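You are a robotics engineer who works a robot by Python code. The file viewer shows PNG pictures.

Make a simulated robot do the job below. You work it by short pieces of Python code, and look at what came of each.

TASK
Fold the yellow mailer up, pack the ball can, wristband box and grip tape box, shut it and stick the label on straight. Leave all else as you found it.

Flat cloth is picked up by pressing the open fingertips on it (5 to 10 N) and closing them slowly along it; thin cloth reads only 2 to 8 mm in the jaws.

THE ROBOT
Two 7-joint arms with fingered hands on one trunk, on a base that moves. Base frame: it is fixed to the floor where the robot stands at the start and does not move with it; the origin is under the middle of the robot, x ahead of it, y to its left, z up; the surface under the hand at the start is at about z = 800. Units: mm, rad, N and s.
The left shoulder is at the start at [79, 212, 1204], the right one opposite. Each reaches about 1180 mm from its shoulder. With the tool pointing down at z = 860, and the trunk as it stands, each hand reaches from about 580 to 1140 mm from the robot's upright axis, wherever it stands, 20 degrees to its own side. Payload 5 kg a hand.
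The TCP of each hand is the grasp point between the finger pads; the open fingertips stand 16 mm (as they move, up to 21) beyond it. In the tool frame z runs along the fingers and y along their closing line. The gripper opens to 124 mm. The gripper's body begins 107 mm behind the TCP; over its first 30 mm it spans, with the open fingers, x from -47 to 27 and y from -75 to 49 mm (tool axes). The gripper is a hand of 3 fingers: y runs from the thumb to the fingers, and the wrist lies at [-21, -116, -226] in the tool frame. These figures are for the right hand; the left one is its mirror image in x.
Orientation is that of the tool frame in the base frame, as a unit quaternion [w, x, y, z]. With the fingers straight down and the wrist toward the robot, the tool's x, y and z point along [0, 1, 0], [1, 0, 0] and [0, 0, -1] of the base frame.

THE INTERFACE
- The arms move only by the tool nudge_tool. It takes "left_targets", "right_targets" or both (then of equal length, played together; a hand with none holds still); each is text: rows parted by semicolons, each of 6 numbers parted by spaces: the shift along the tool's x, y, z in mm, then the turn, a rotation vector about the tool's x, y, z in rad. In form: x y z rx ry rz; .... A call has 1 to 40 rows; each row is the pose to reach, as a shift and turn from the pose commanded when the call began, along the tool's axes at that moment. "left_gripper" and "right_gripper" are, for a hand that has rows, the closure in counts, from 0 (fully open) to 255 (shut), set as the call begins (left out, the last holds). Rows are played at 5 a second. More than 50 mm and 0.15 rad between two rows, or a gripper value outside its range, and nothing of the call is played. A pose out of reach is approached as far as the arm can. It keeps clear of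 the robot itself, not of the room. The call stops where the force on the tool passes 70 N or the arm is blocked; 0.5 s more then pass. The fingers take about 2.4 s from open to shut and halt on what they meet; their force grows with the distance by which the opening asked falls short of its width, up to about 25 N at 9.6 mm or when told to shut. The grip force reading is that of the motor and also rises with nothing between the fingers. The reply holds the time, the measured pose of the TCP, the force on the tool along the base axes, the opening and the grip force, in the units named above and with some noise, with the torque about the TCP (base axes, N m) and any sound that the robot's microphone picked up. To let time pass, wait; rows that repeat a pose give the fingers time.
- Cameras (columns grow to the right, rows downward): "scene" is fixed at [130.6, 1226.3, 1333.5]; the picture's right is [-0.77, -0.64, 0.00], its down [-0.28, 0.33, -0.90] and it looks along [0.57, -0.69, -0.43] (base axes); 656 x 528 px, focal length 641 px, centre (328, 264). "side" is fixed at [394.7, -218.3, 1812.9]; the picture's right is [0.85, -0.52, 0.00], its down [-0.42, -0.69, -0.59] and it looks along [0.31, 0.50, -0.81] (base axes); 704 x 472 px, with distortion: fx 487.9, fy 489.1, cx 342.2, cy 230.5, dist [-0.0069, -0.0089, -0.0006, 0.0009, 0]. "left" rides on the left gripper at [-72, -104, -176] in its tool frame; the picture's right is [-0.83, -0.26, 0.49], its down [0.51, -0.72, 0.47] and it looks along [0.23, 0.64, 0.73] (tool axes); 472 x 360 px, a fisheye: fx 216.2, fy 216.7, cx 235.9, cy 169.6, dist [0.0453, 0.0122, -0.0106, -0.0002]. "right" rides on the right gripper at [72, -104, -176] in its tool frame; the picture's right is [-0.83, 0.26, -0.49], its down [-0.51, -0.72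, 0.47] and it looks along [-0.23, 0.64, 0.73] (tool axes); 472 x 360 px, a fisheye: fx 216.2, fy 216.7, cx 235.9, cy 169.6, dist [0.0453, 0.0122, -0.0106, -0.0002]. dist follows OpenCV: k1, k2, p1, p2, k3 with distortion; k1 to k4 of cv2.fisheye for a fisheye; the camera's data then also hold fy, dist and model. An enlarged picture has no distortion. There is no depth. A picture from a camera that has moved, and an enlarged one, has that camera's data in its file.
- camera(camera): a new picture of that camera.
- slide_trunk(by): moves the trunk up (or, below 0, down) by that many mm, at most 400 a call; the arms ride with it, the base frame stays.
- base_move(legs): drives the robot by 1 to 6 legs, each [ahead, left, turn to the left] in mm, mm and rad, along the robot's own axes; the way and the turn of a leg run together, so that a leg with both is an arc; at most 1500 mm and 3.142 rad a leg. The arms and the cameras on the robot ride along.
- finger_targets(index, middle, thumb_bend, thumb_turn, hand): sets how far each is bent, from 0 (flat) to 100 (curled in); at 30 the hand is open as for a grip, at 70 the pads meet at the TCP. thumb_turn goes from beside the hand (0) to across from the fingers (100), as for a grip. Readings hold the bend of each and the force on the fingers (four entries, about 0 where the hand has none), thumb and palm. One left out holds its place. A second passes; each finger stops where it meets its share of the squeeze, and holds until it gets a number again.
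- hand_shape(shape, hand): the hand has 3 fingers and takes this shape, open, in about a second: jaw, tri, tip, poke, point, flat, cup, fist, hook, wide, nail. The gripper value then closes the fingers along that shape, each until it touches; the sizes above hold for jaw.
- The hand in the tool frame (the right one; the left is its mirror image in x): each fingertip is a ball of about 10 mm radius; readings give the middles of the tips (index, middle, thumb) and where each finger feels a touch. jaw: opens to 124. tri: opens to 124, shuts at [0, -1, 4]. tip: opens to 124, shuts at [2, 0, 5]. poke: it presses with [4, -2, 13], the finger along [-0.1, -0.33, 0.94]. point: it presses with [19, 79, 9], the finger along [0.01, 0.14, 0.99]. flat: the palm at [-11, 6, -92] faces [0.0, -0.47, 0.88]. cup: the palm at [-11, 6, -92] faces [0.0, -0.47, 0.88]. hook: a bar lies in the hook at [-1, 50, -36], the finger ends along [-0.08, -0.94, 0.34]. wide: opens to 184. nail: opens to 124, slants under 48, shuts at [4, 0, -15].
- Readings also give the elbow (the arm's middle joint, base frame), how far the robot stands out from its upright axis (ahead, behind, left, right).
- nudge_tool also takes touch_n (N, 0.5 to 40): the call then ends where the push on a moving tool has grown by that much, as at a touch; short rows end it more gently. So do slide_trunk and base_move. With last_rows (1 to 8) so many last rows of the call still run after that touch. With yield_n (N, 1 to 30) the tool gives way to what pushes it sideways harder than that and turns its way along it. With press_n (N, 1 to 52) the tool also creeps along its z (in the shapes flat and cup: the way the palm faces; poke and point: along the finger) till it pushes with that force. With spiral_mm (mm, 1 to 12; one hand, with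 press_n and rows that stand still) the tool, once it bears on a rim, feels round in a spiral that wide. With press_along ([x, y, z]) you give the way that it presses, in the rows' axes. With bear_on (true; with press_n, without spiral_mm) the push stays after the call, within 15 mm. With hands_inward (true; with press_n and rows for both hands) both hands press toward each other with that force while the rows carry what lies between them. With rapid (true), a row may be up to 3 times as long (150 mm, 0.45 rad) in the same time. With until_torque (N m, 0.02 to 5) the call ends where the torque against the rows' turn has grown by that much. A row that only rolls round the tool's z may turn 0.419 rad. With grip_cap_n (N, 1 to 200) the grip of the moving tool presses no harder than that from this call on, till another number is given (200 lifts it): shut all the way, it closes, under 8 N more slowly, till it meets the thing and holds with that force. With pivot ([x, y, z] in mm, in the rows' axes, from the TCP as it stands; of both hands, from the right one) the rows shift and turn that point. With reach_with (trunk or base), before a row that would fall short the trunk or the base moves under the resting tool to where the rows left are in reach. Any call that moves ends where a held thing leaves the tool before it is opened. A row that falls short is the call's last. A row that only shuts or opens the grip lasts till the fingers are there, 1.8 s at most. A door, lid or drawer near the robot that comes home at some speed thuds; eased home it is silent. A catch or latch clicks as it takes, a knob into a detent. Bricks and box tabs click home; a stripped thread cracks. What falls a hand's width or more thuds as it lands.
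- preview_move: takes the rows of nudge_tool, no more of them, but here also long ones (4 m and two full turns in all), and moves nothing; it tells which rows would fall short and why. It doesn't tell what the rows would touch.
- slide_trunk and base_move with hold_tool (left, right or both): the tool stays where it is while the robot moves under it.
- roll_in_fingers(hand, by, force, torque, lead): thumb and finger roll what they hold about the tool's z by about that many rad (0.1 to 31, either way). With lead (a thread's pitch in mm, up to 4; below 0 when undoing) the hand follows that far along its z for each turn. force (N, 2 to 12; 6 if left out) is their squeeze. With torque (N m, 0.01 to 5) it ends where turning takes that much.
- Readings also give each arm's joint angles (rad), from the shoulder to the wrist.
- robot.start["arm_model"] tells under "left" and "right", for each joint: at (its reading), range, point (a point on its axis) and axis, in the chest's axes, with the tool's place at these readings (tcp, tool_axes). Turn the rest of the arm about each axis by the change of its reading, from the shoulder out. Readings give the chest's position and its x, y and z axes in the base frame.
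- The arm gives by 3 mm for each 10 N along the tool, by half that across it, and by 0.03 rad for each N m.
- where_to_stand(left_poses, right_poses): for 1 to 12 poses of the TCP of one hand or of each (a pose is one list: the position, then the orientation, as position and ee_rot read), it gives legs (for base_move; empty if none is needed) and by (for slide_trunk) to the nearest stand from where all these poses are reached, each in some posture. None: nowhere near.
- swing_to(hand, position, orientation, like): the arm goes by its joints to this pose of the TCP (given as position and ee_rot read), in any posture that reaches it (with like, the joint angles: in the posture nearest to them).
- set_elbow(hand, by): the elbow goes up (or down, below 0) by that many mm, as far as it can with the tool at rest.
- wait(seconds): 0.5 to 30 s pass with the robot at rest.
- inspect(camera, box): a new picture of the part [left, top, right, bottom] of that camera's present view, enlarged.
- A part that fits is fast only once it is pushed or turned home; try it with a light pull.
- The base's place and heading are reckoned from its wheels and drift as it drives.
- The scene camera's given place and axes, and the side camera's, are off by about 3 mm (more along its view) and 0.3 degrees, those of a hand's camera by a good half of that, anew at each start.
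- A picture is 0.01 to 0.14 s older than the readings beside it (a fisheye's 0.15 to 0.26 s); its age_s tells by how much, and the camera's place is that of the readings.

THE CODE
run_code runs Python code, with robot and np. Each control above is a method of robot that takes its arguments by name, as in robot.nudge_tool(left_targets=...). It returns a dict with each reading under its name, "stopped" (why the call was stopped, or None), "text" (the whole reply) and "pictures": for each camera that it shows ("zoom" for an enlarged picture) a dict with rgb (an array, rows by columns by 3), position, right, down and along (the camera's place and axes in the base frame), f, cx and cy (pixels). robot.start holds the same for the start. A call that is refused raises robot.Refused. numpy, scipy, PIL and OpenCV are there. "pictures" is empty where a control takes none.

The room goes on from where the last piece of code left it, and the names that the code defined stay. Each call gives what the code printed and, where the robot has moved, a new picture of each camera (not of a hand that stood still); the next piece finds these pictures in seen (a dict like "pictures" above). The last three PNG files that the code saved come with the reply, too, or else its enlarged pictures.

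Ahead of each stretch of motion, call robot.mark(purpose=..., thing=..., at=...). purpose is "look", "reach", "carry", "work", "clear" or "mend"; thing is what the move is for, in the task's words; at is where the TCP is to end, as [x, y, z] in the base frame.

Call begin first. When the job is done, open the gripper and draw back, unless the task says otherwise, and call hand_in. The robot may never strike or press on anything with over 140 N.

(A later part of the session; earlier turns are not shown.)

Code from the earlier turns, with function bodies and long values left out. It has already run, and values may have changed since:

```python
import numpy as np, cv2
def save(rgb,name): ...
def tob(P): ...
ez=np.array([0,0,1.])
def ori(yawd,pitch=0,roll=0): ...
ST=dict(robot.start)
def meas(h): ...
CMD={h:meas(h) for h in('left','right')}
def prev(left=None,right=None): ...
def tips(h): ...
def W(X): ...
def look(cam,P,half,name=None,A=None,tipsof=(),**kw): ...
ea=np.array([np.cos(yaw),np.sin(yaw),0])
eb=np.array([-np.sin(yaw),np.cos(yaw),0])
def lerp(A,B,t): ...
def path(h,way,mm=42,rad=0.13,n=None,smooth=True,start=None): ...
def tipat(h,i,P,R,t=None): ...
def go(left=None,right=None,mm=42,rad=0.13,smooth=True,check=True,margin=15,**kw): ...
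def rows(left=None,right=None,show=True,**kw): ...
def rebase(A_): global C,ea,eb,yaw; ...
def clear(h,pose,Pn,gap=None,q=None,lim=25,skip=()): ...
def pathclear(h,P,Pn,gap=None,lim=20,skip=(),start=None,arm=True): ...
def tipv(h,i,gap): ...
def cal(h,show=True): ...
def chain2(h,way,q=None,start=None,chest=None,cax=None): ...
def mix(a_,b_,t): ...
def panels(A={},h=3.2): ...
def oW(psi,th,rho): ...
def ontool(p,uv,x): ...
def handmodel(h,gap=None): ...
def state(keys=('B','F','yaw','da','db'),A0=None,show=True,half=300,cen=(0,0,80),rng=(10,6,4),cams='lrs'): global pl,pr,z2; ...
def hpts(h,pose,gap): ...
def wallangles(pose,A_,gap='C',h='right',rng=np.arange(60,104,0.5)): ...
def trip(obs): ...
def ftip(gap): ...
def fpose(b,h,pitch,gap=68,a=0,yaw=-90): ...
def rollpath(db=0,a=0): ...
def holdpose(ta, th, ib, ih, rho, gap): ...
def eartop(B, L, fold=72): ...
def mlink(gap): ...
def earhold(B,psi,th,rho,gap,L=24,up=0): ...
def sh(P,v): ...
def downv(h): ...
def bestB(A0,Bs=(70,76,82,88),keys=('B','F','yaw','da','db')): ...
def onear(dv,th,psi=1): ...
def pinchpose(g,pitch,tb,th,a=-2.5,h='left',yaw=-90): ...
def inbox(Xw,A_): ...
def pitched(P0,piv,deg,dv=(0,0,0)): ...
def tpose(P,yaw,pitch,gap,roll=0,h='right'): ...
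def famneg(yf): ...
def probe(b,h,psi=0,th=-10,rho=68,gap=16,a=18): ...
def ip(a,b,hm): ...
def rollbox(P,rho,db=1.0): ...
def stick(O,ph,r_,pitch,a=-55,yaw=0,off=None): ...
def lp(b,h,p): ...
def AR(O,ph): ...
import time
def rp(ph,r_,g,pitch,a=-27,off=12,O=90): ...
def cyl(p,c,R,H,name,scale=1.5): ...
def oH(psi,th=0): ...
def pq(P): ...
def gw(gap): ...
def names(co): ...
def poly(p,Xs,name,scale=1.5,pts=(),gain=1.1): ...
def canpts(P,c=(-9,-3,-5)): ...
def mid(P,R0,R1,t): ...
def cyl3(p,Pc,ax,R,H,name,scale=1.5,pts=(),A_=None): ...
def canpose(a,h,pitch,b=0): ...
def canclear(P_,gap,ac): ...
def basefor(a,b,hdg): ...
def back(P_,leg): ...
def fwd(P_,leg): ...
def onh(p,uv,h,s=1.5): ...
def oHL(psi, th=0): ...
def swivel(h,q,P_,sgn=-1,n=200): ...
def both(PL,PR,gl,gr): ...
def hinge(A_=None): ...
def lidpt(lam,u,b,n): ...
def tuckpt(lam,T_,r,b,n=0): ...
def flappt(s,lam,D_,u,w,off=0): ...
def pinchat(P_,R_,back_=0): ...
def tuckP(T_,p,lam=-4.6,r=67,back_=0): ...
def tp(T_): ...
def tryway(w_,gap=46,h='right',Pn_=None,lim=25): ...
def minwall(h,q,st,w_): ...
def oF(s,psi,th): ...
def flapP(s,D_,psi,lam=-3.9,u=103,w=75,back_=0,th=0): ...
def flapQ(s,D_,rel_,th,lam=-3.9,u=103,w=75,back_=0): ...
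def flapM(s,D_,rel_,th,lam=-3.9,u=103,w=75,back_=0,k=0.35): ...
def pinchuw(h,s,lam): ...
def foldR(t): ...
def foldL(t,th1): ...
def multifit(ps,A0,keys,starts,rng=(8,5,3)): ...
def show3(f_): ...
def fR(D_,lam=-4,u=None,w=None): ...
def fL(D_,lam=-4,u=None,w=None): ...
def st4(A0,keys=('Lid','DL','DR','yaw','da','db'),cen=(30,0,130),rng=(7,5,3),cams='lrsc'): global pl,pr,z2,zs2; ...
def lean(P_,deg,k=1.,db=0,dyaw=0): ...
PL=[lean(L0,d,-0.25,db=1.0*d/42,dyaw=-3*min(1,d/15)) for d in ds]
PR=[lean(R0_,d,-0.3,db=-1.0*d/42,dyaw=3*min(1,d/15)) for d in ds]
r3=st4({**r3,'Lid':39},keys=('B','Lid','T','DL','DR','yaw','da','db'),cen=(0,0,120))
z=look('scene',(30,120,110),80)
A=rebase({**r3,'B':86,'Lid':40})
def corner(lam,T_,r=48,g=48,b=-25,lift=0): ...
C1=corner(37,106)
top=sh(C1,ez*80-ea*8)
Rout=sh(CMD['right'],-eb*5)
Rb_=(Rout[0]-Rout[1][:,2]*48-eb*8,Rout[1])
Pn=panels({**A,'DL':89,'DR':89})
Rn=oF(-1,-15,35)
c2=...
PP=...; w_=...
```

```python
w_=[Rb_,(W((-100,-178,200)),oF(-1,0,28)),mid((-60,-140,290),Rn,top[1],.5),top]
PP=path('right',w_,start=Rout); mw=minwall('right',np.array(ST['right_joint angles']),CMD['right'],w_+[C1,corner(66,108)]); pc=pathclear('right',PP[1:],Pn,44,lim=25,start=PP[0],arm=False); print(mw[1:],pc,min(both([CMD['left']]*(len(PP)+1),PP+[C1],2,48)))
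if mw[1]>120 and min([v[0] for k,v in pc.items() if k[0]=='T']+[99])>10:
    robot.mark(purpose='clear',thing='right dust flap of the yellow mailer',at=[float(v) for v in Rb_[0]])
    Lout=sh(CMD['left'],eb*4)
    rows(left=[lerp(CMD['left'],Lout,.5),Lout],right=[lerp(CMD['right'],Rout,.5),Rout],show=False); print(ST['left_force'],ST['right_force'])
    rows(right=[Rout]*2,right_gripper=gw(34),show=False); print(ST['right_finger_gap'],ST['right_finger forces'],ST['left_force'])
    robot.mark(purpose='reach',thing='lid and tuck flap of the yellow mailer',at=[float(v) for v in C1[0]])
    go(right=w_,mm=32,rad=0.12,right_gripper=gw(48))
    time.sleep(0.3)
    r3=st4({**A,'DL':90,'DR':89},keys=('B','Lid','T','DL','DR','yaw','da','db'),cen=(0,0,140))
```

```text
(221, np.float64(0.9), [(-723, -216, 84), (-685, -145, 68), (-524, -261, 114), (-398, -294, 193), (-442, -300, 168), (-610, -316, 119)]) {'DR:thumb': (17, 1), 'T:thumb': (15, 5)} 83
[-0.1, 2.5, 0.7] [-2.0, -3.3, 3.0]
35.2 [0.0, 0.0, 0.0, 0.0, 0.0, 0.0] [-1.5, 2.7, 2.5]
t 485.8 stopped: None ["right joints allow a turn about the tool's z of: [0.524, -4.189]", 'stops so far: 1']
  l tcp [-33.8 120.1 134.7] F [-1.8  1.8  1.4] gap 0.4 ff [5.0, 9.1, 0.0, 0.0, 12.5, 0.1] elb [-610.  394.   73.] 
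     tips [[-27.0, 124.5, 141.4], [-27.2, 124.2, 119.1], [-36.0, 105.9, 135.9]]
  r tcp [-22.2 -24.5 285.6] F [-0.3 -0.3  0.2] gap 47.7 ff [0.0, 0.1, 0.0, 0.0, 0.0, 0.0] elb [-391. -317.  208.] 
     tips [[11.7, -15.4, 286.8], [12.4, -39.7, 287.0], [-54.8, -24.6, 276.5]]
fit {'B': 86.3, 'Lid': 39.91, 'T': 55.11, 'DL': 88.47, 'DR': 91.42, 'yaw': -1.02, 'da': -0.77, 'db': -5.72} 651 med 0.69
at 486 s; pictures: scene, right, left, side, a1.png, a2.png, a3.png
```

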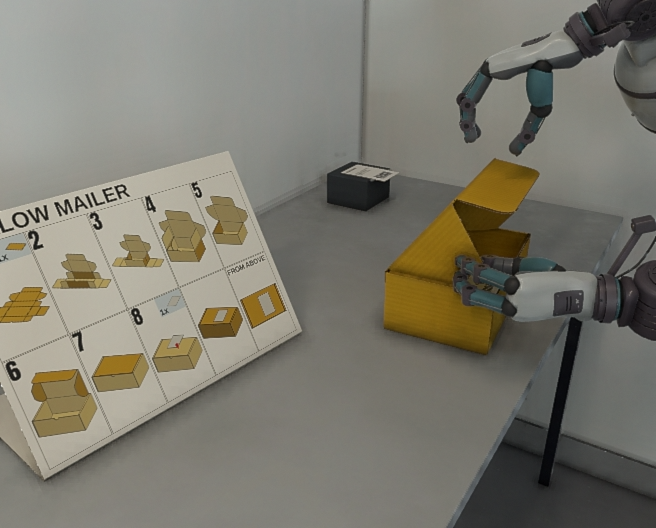

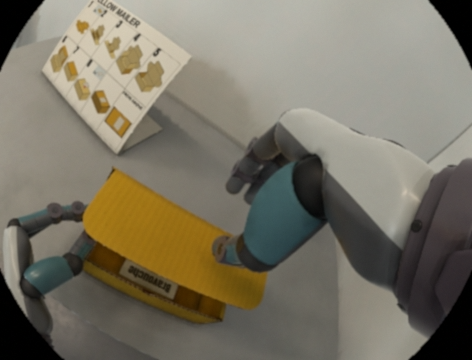

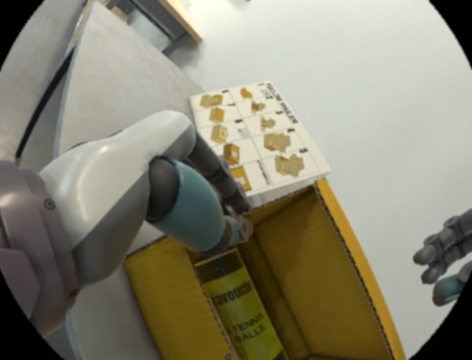

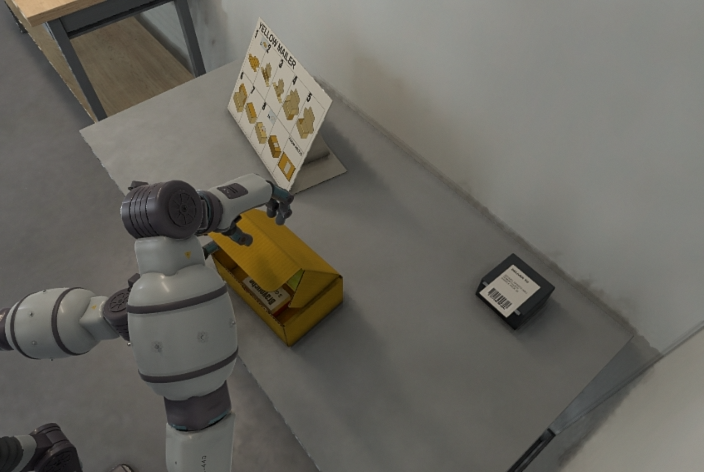

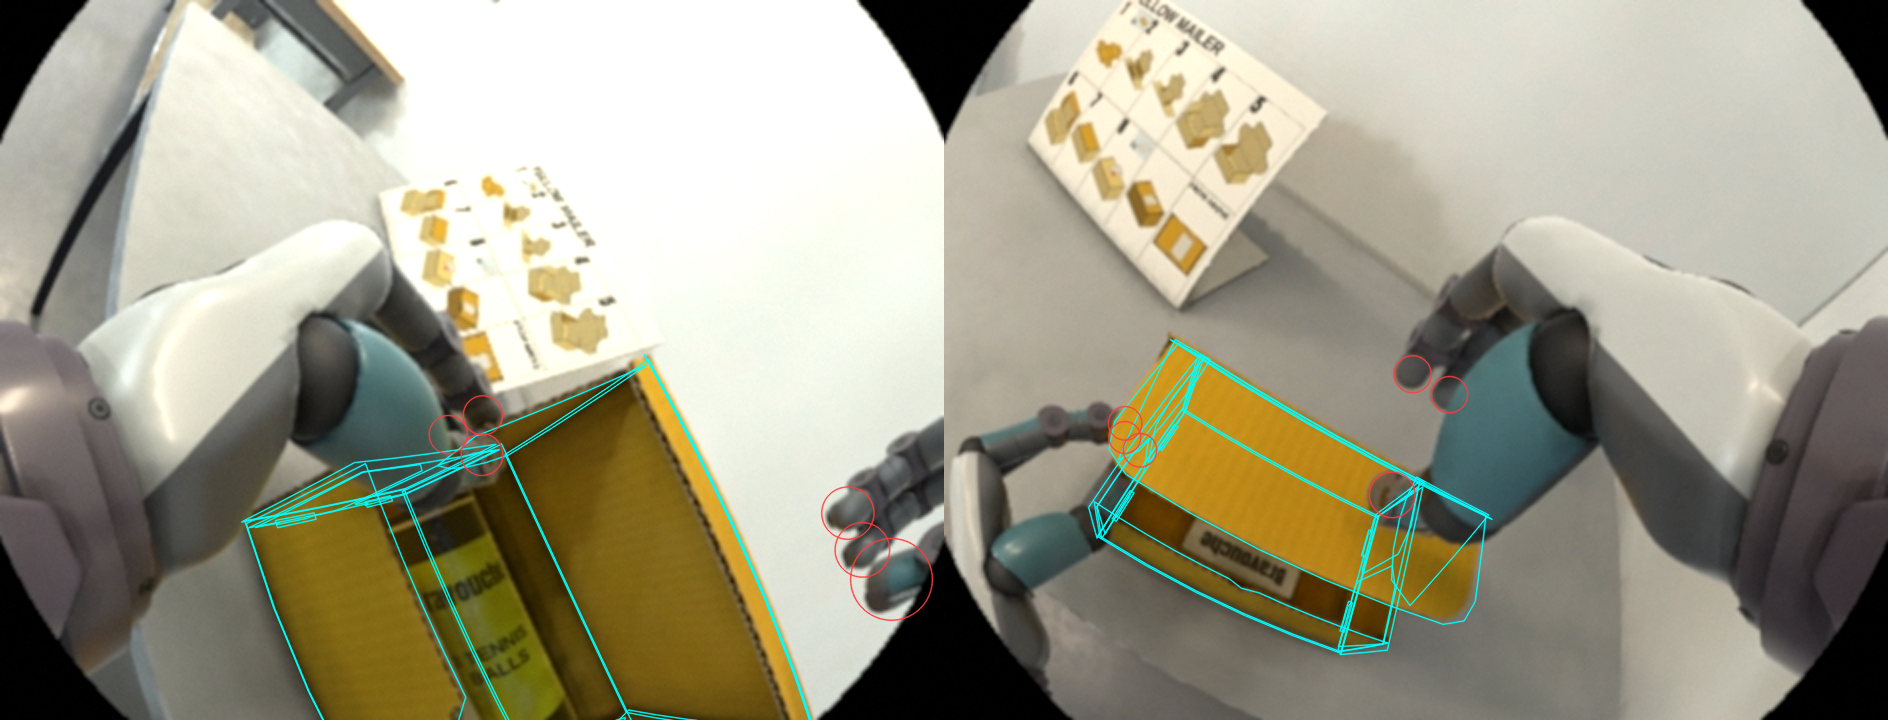

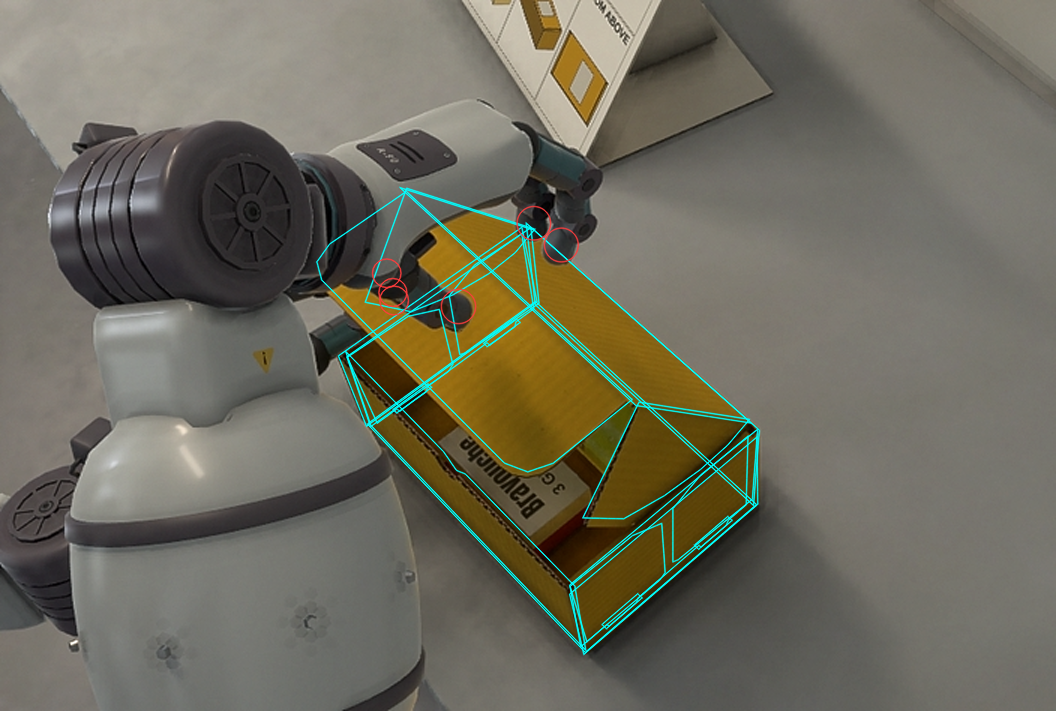

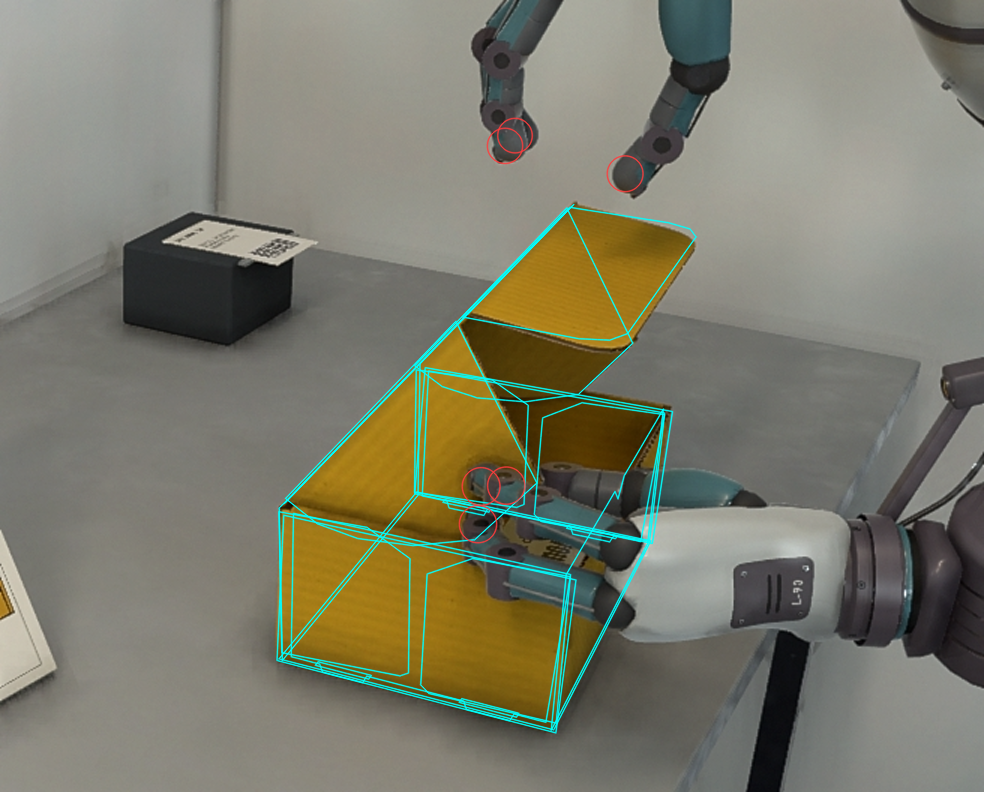

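```python
A=rebase({**r3,'B':86.3}); 
C1=corner(36.5,106)
robot.mark(purpose='work',thing='tuck flap of the yellow mailer: fold it under',at=[float(v) for v in C1[0]])
go(right=[sh(C1,ez*45-ea*7),sh(C1,ez*15-ea*4),C1],mm=11)
time.sleep(0.3)
r3=st4({**A,'T':104},keys=('B','Lid','T','yaw','da','db'),cen=(0,0,140))
```

```text
t 487.7 stopped: None ["right joints allow a turn about the tool's z of: [1.047, -4.189]", 'stops so far: 1']
  l tcp [-35.4 123.2 134.4] F [-0.  -0.1 -1.3] gap 0.4 ff [5.0, 8.7, 0.0, 0.1, 12.6, 0.0] elb [-616.  388.   73.] 
     tips [[-27.9, 126.2, 142.4], [-28.9, 127.5, 118.8], [-37.3, 109.1, 135.6]]
  r tcp [-14.4 -24.4 208.1] F [-0.7 -0.2  3.9] gap 47.6 ff [0.3, 0.3, 0.0, 0.1, 2.9, 0.0] elb [-428. -323.  186.] 
     tips [[19.5, -15.0, 208.8], [20.4, -39.3, 209.2], [-47.6, -25.3, 198.2]]
fit {'B': 86.4, 'Lid': 40.25, 'T': 97.77, 'yaw': 0.07, 'da': 0.06, 'db': 2.03} 617 med 0.89
at 488 s; pictures: scene, right, side, a1.png, a2.png, a3.png
```

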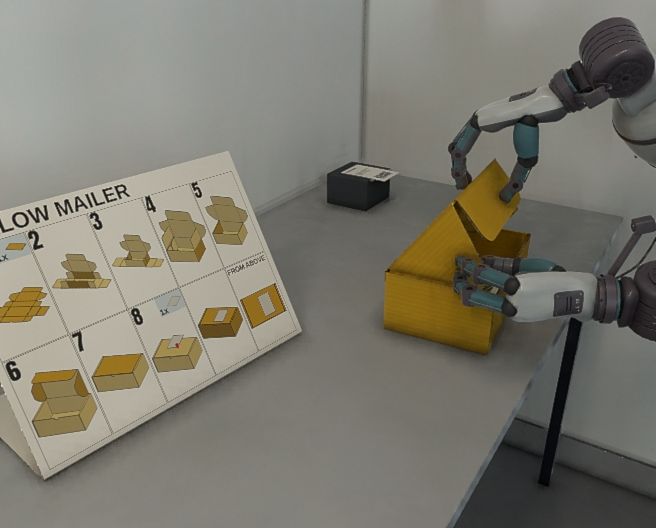

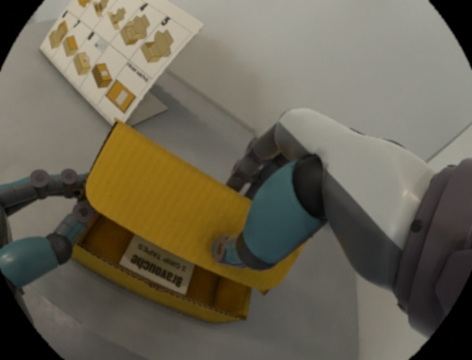

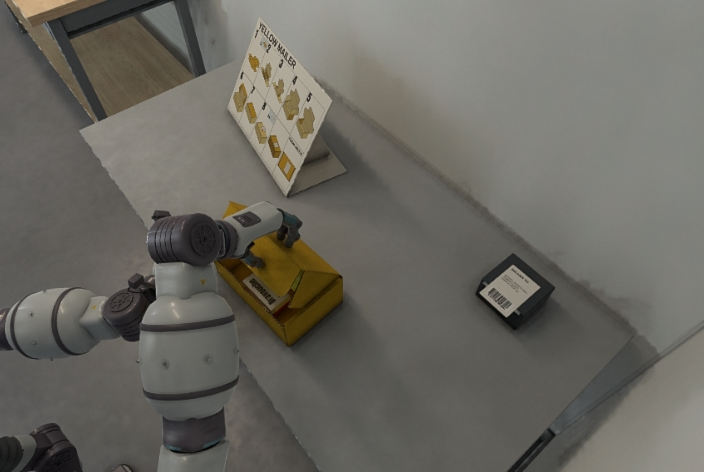

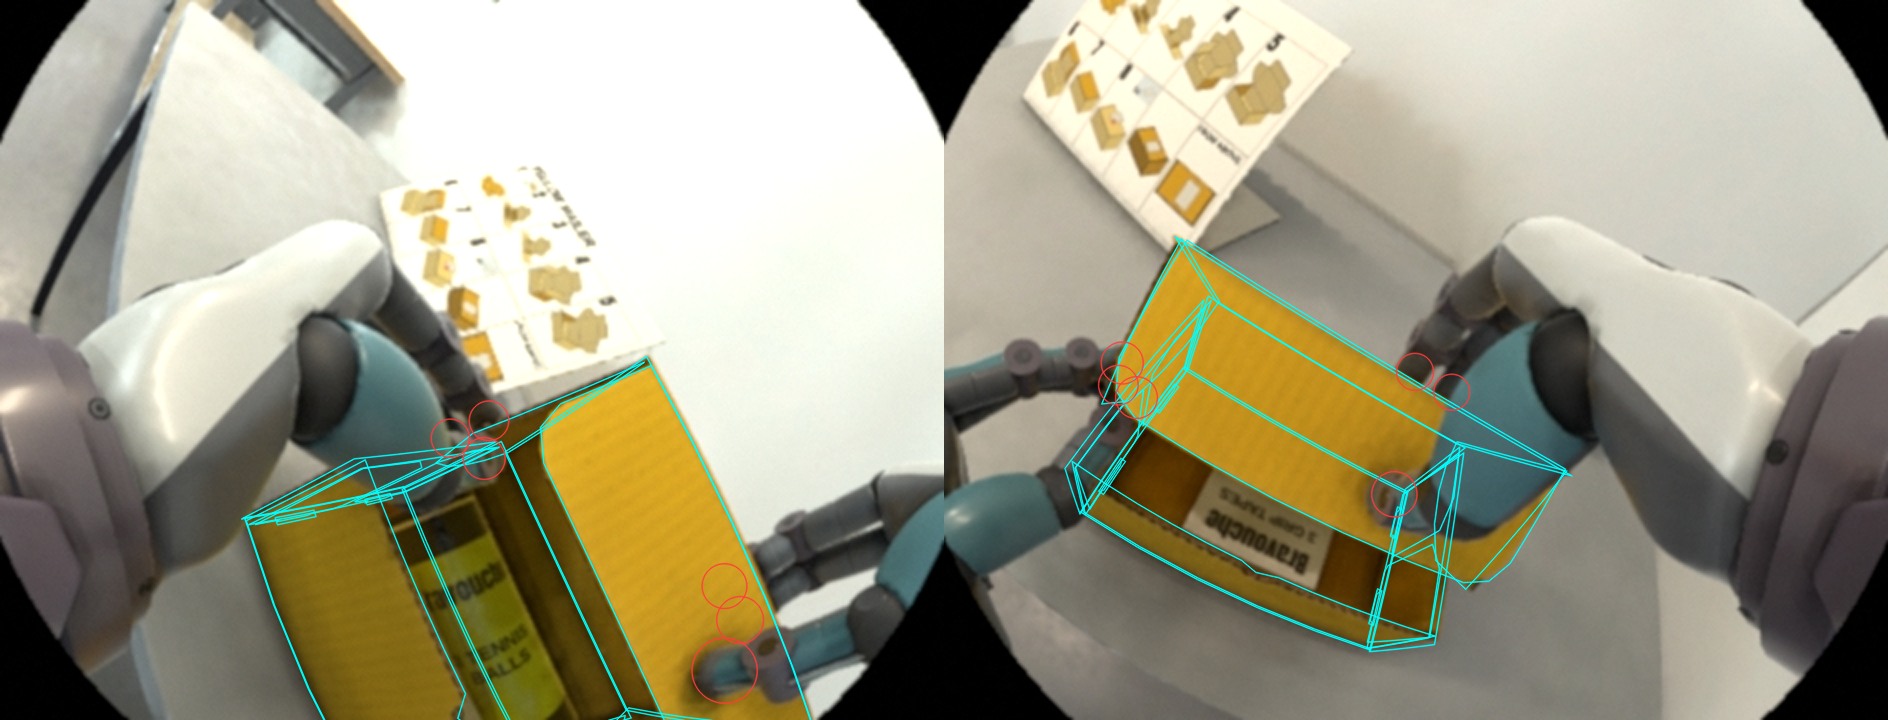

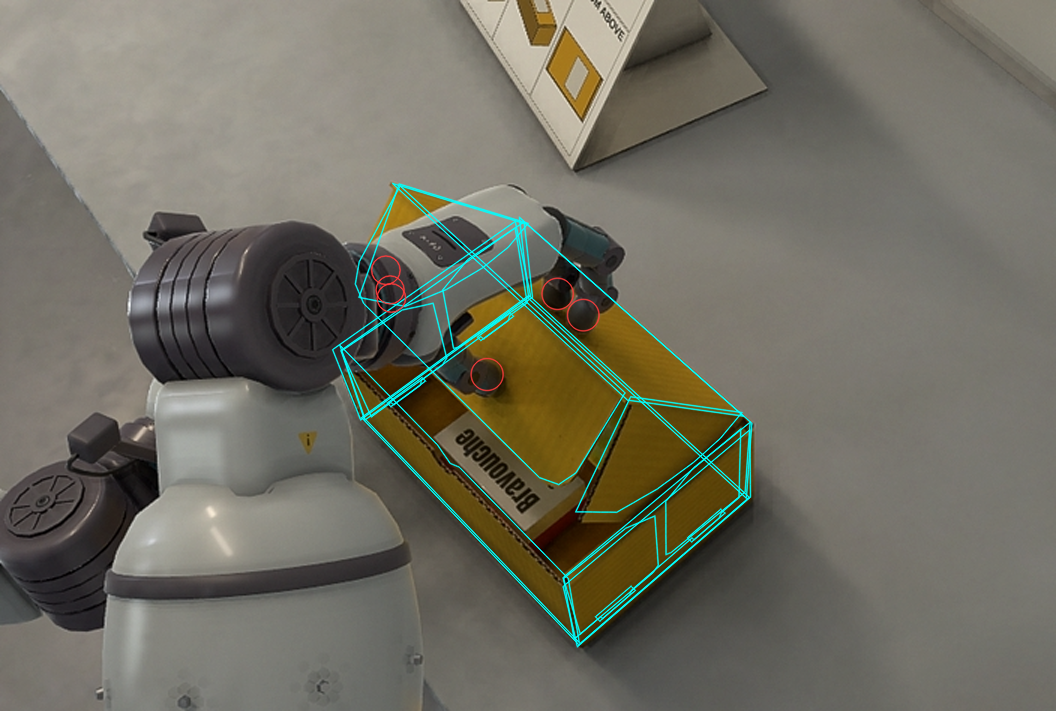

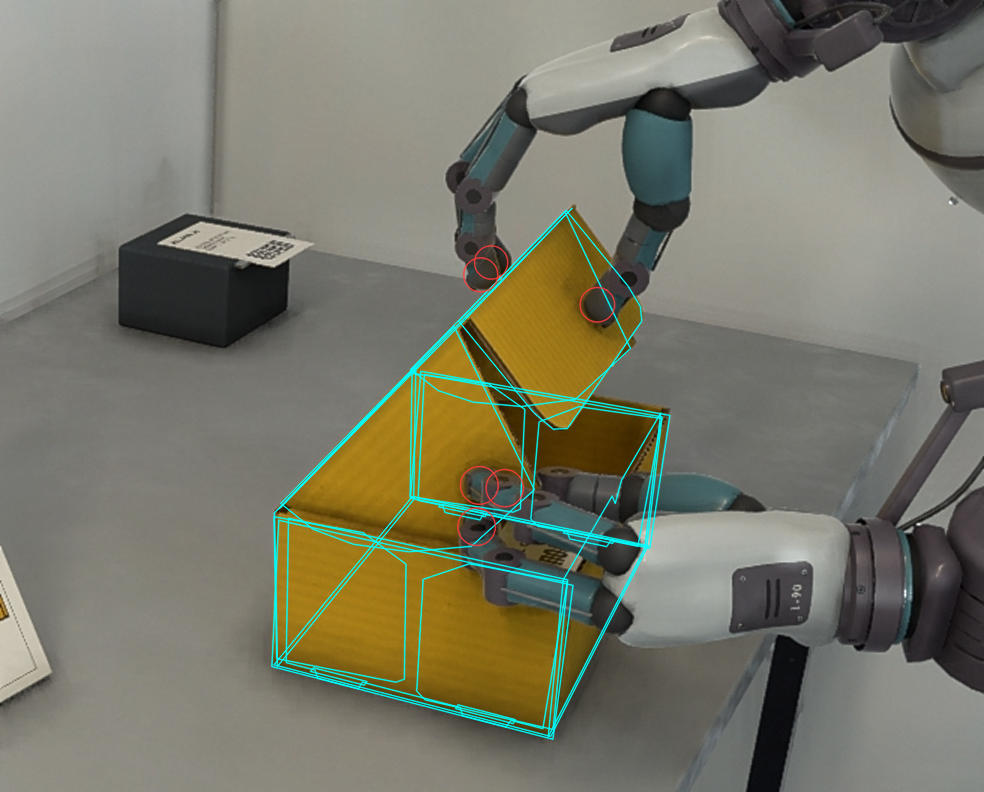

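```python
cal('left'); Lc=CMD['left']
Lb=(Lc[0]-Lc[1][:,2]*50+eb*6+ez*4,Lc[1]); Lw=(W((-70,235,185)),oF(1,45,30))
print(pathclear('left',path('left',[Lb,Lw]),panels(r3),34,lim=15),chain2('left',[Lb,Lw]))
robot.mark(purpose='clear',thing='left dust flap of the yellow mailer',at=[float(v) for v in Lw[0]])
rows(left=[Lc]*2,left_gripper=gw(30),show=False); print(ST['left_finger_gap'],ST['left_finger forces'],ST['right_force'])
go(left=[Lb,Lw],mm=25,show=False)
robot.mark(purpose='work',thing='lid of the yellow mailer: shut it',at=[float(v) for v in corner(66,112)[0]])
rows(right=[corner(l,t_) for l,t_ in[(39,109),(42,112),(45,113),(48,113),(51,113),(54,113),(57,113)]])
time.sleep(0.3)
r3=st4({**r3,'T':106,'Lid':60,'DL':88,'DR':88},keys=('B','Lid','T','yaw','da','db'),cen=(-20,0,120))
print(panels(r3,h=0)['T'][[3,4]].round(1),panels(r3)['F'][[1,5]].round(1))
```

```text
cmd-meas left [-0.3  0.2 -0.6]
{'DL:thumb': (2, 1)} (array([ 0.46039026,  0.74276473, -0.67415507,  2.25655693, -0.16856665,
       -1.06433772,  2.20583143]), '(-655,413,74|w680 c999 t124 e0 j4 2.0) (-581,626,190|w722 c999 t158 e0 j4 2.3)')
32.4 [0.0, 0.0, 0.1, 0.0, 0.0, 0.0] [-1.1, 0.0, 2.6]
t 493.7 stopped: None ["right joints allow a turn about the tool's z of: [2.094, -5.236]", 'stops so far: 1']
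  l tcp [-69.9 236.8 185.3] F [ 0.4  0.4 -0.1] gap 32.4 ff [0.1, 0.0, 0.1, 0.1, 0.1, 0.0] elb [-581.  634.  199.] 
     tips [[-46.5, 248.3, 190.6], [-53.8, 256.4, 167.9], [-86.8, 216.6, 183.9]]
  r tcp [-38.6 -25.3 160.9] F [-2.3  0.4  3.4] gap 50.0 ff [0.9, 0.5, 0.0, 0.0, 3.3, 0.0] elb [-540. -350.  148.] 
     tips [[-6.3, -17.0, 173.3], [-6.2, -40.3, 173.2], [-68.2, -25.7, 140.1]]
fit {'B': 86.31, 'Lid': 61.02, 'T': 102.14, 'yaw': 0.08, 'da': 0.22, 'db': 1.91} 558 med 0.89
[[-74.5 -90.2 110.7]
 [-74.7  93.8 110.7]] [[ -77.  -123.7   98.8]
 [ -77.3  127.3   98.8]]
at 494 s; pictures: scene, right, left, side, a1.png, a2.png, a3.png
```

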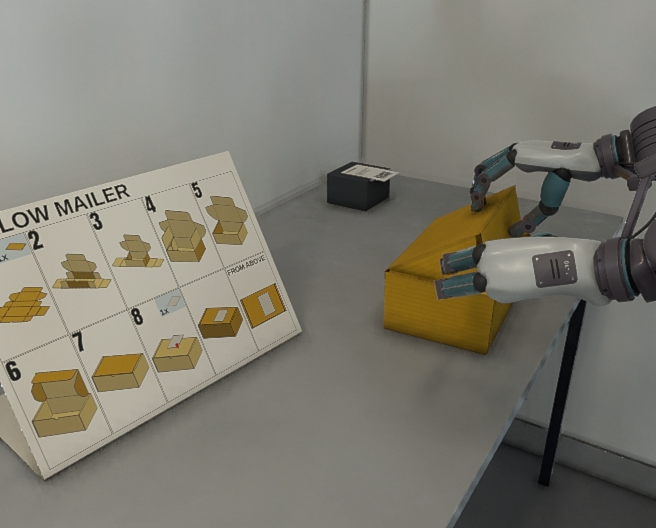

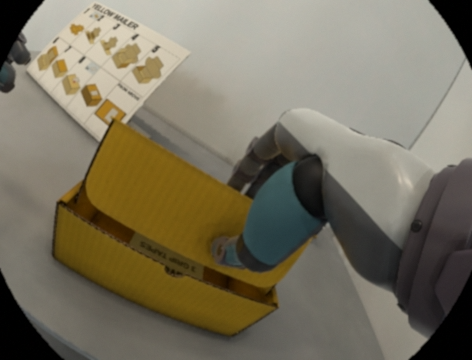

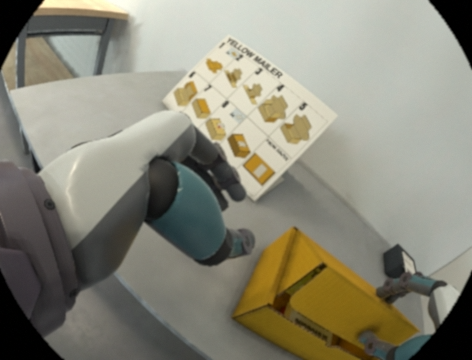

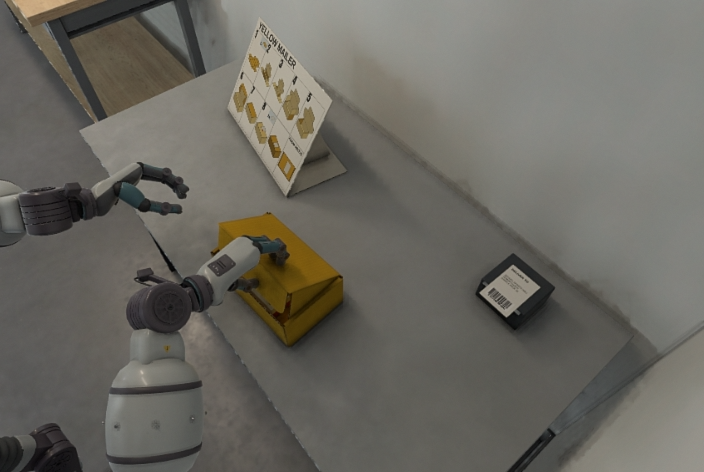

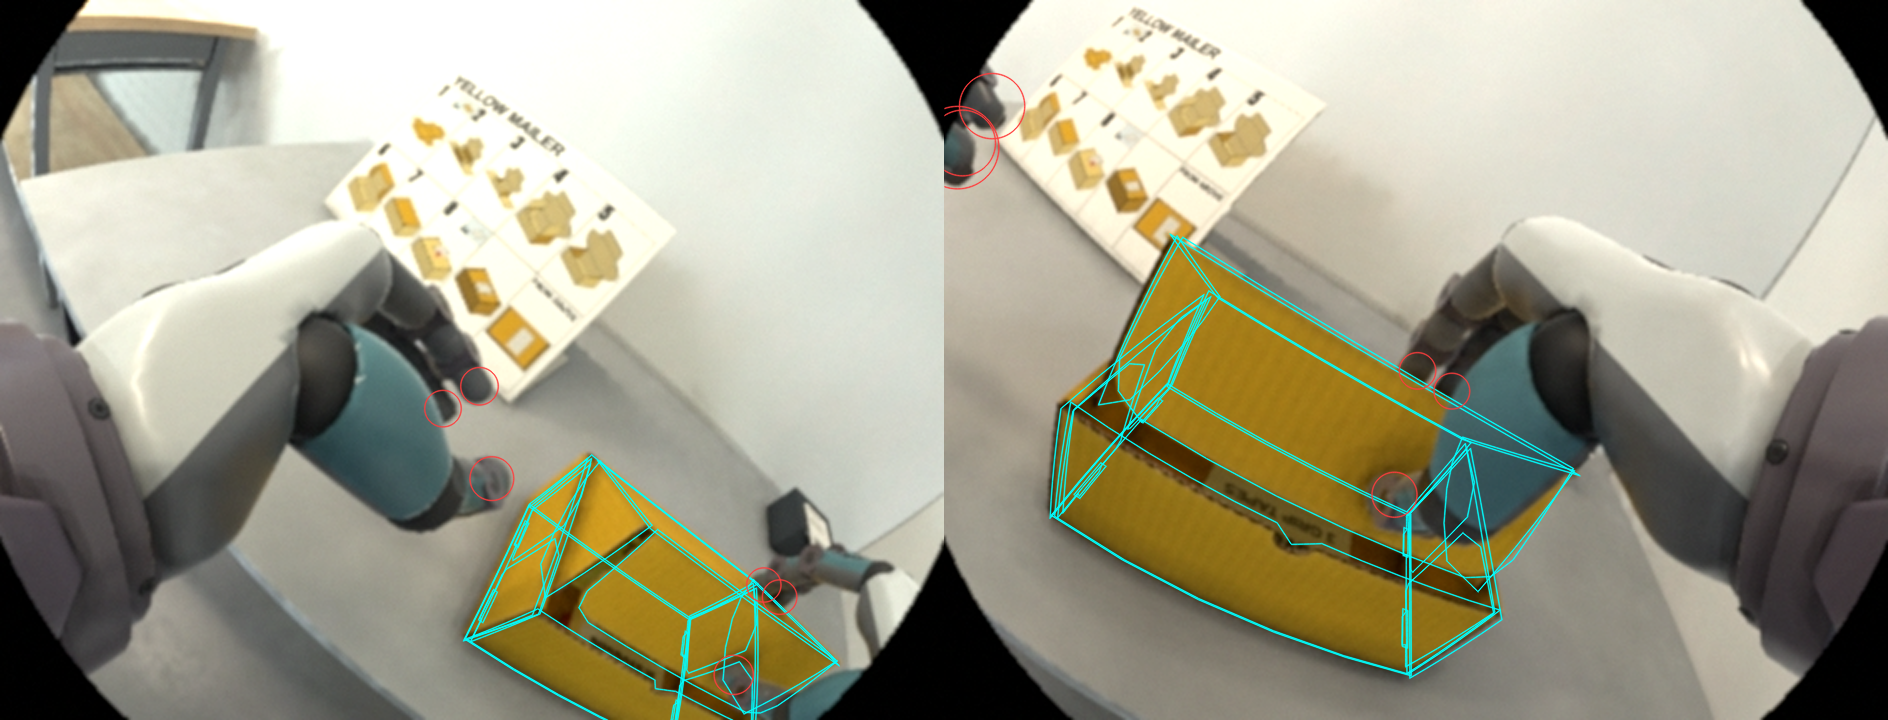

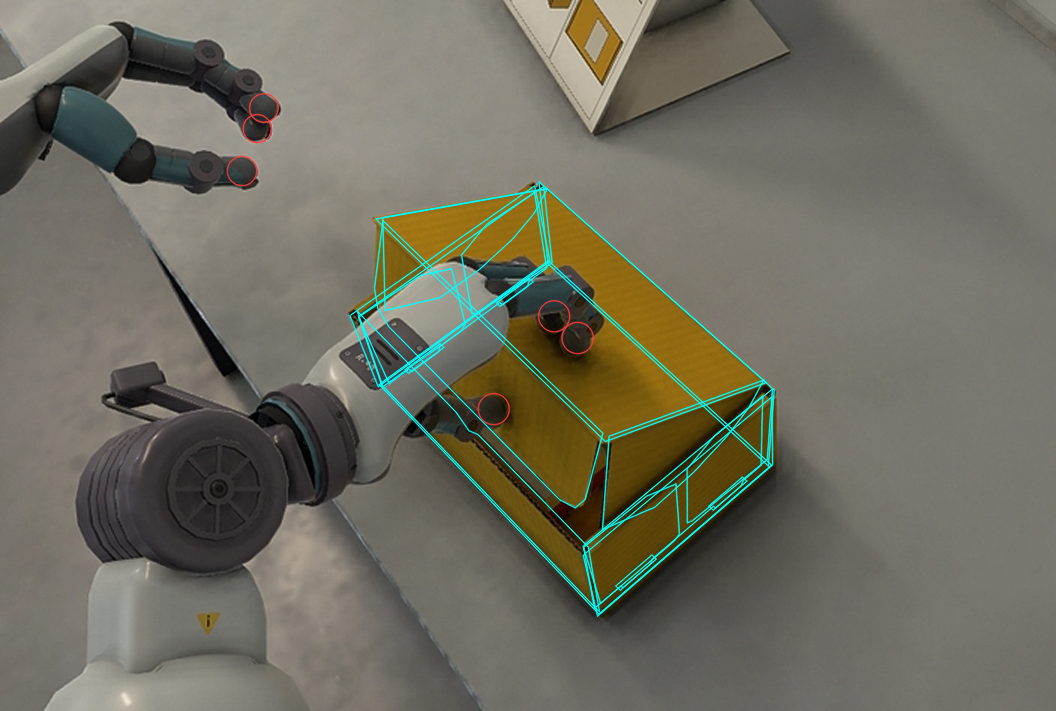

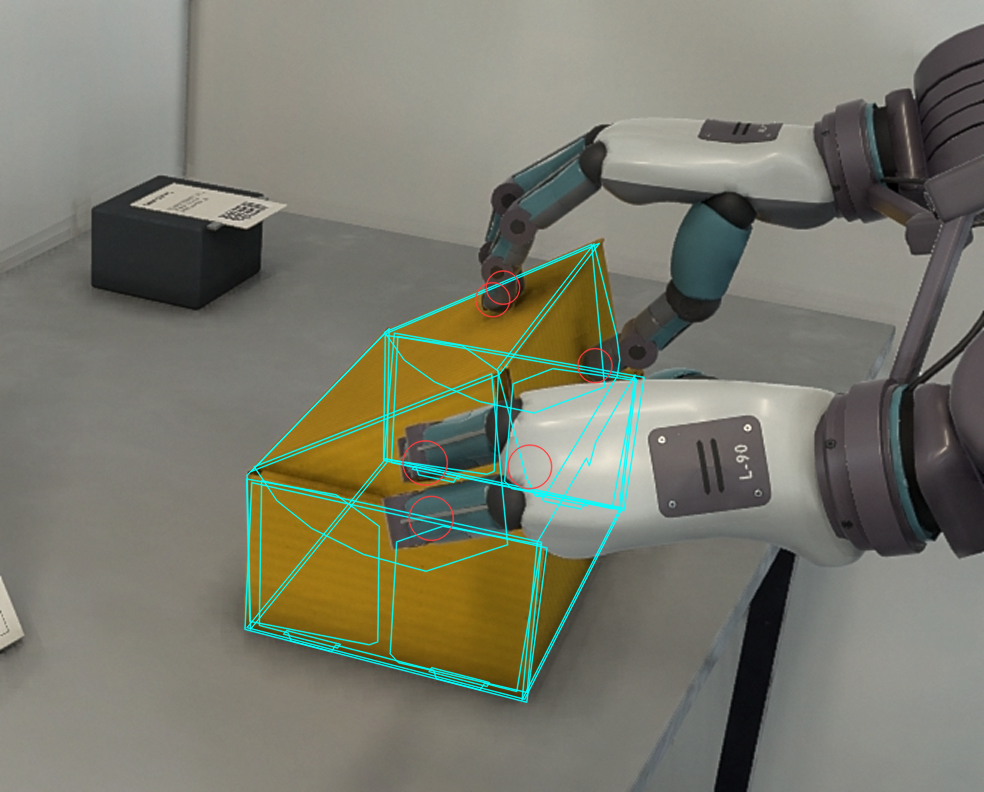

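```python
rows(right=[corner(l,t_) for l,t_ in[(57.5,118),(59,120),(61,120),(63,120),(65,119),(67,118)]])
time.sleep(0.3)
r3=st4({**r3,'T':107,'Lid':70,'F':90},keys=('B','F','Lid','T','yaw','da','db'),cen=(-20,0,110))
print(panels(r3,h=0)['T'][[3,4]].round(1),panels(r3)['F'][[1,5]].round(1))
z=look('right',(-75,30,105),90); save(cv2.resize(np.clip(z['rgb']*1.3,0,255).astype(np.uint8),None,fx=1.6,fy=1.6,interpolation=cv2.INTER_CUBIC),'a1.png')
```

```text
t 495.4 stopped: None ["right joints allow a turn about the tool's z of: [2.443, -5.236]", 'stops so far: 1']
  l tcp [-70.1 237.  185.2] F [-0.1  0.  -0.6] gap 32.4 ff [0.0, 0.1, 0.1, 0.0, 0.0, 0.1] elb [-581.  634.  199.] 
     tips [[-46.7, 248.5, 190.5], [-54.0, 256.5, 167.8], [-86.9, 216.7, 183.8]]
  r tcp [-40.9 -26.9 136.9] F [-1.2 -0.6  3. ] gap 48.9 ff [0.9, 0.7, 0.0, 0.0, 2.9, 0.1] elb [-581. -346.  137.] 
     tips [[-10.8, -18.5, 155.2], [-10.0, -42.6, 154.9], [-67.6, -27.9, 110.8]]
fit {'B': 86.79, 'F': 88.37, 'Lid': 70.38, 'T': 101.97, 'yaw': 0.6, 'da': 4.79, 'db': 3.58} 518 med 0.78
[[-69.4 -89.2  82.8]
 [-71.4  94.8  82.8]] [[ -76.8 -122.8   98.9]
 [ -79.4  128.2   98.9]]
at 495 s; pictures: scene, right, side, a2.png, a3.png, a1.png
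```

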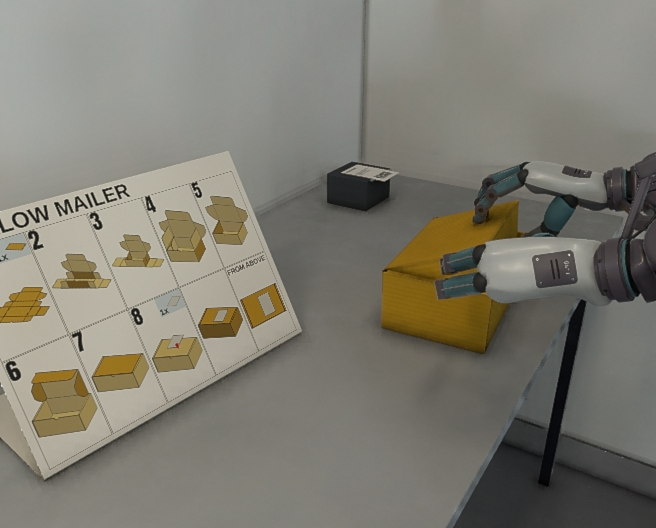

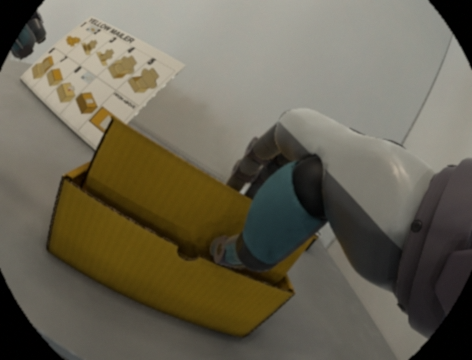

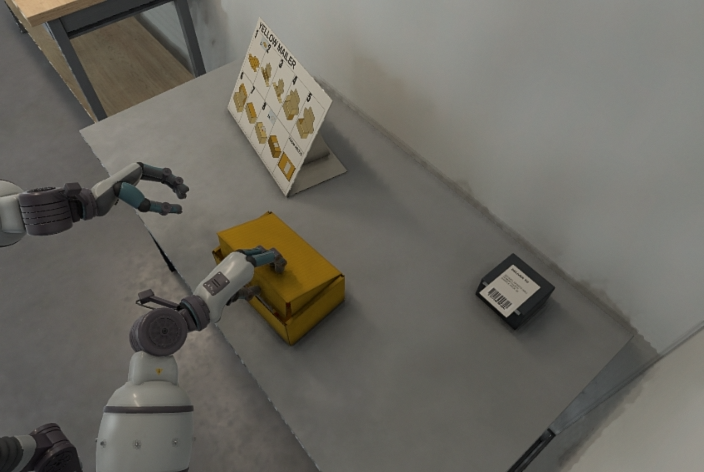

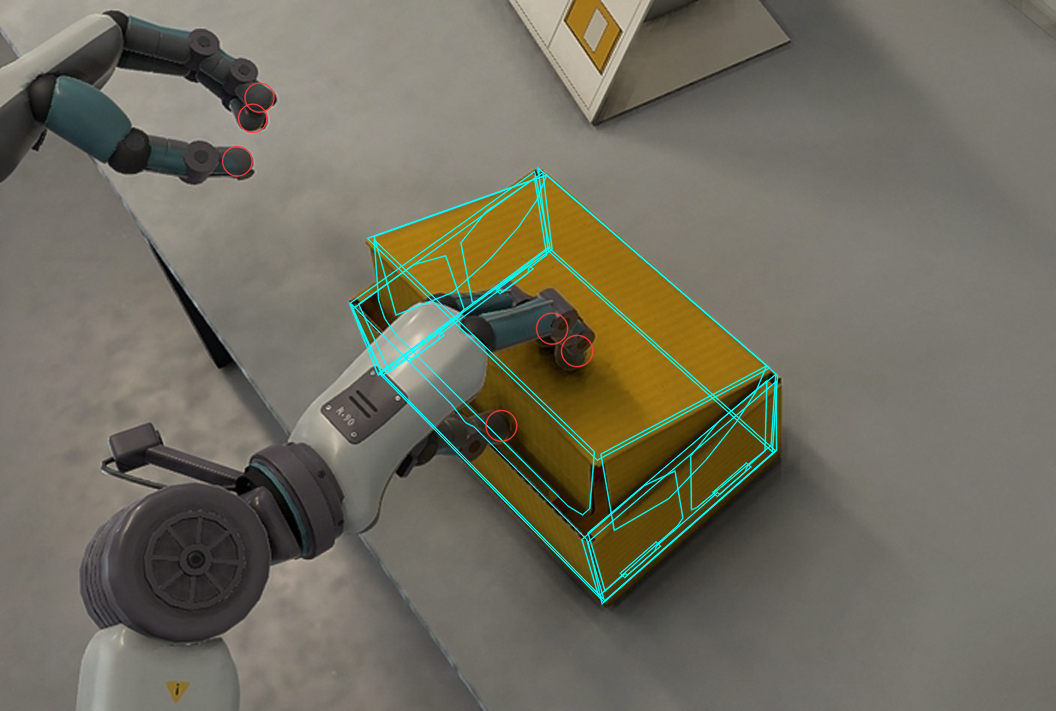

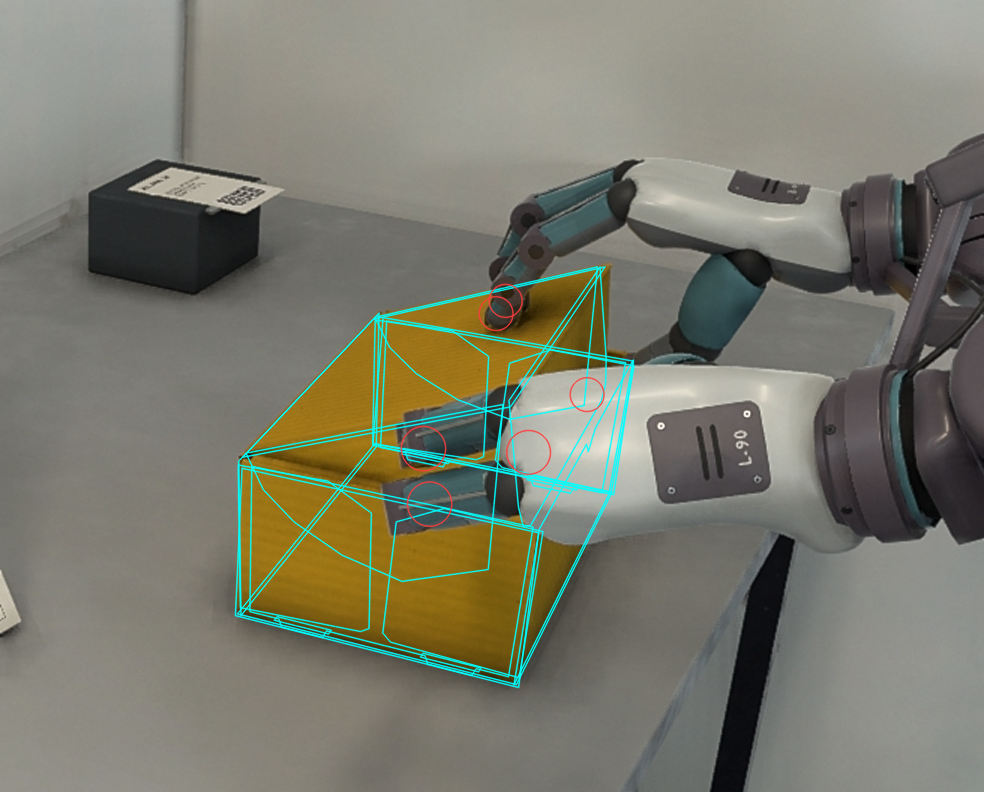

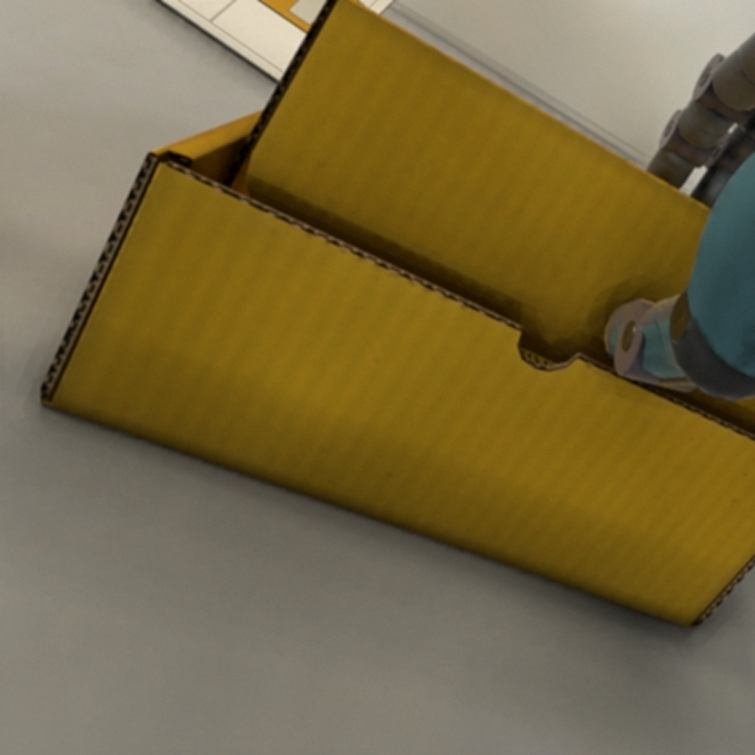

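```python
A=rebase({**r3,'B':86.7})
def fpress(lam,pt,u=116,b=-22,g=48,deep=0):
    return tipat('right',0,lidpt(lam,u,b+9,-11.6+deep),ori(0,pt,0),np.array([9,g/2+10,5.]))
cal('right'); t0=tob(tips('right')[0]); print(t0, lidpt(67,113,-13,-11.6), np.degrees(np.arcsin(CMD['right'][1][2,1])))
w_=[fpress(68,28,u=114,b=-27),fpress(70,14,u=115,b=-27),fpress(77,4,u=117,b=-27),fpress(85,-3,u=118,b=-27)]
print([clear('right',P_,panels({**A,'Lid':l+3.3,'T':t_}),48,lim=8) for P_,l,t_ in zip(w_,(68,70,77,85),(96,96,94,92))])
go(right=w_,mm=9,rad=0.08,show=False); print(ST['right_force'],ST['stopped'])
if np.linalg.norm(ST['right_force'])<14:
    r_=go(right=[fpress(92.5,-4,u=118,b=-27)],mm=3,touch_n=7); print(r_.get('heard'))
time.sleep(0.3)
r3=st4({**A,'T':90,'Lid':93},keys=('B','F','Lid','yaw','da','db'),cen=(-10,0,90))
```

```text
cmd-meas right [ 0.1  2.3 -0.6]
[-15.77960068 -21.9388256  155.19601335] [-12.06845947 -13.         155.56581621] 37.93703630437077
[{'Lid:middle': 2, 'Lid:index': 2, 'T:thumb': -5}, {'Lid:middle': 2, 'Lid:index': 2, 'T:thumb': 7}, {'Lid:middle': 3, 'Lid:index': 3}, {'Lid:middle': 3, 'Lid:index': 3}]
[1.1, 1.0, 1.3] None
t 499.2 stopped: None ["right joints allow a turn about the tool's z of: [0.698, -4.014]", 'stops so far: 1']
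  l tcp [-70.2 233.  184. ] F [0.4 0.8 0.3] gap 32.4 ff [0.0, 0.1, 0.0, 0.0, 0.1, 0.0] elb [-577.  640.  201.] 
     tips [[-46.7, 244.3, 189.3], [-53.9, 252.4, 166.6], [-87.3, 212.9, 182.6]]
  r tcp [-63.2 -27.  116.1] F [0.2 0.1 2. ] gap 46.9 ff [2.2, 0.0, 0.0, 0.0, 0.0, 0.0] elb [-461. -323.  169.] 
     tips [[-30.0, -17.4, 108.9], [-29.6, -42.0, 109.5], [-99.0, -27.2, 114.3]]
None
fit {'B': 89.15, 'F': 92.85, 'Lid': 86.38, 'yaw': -0.15, 'da': 0.31, 'db': 7.1} 564 med 0.68
at 499 s; pictures: scene, right, side, a1.png, a2.png, a3.png
```

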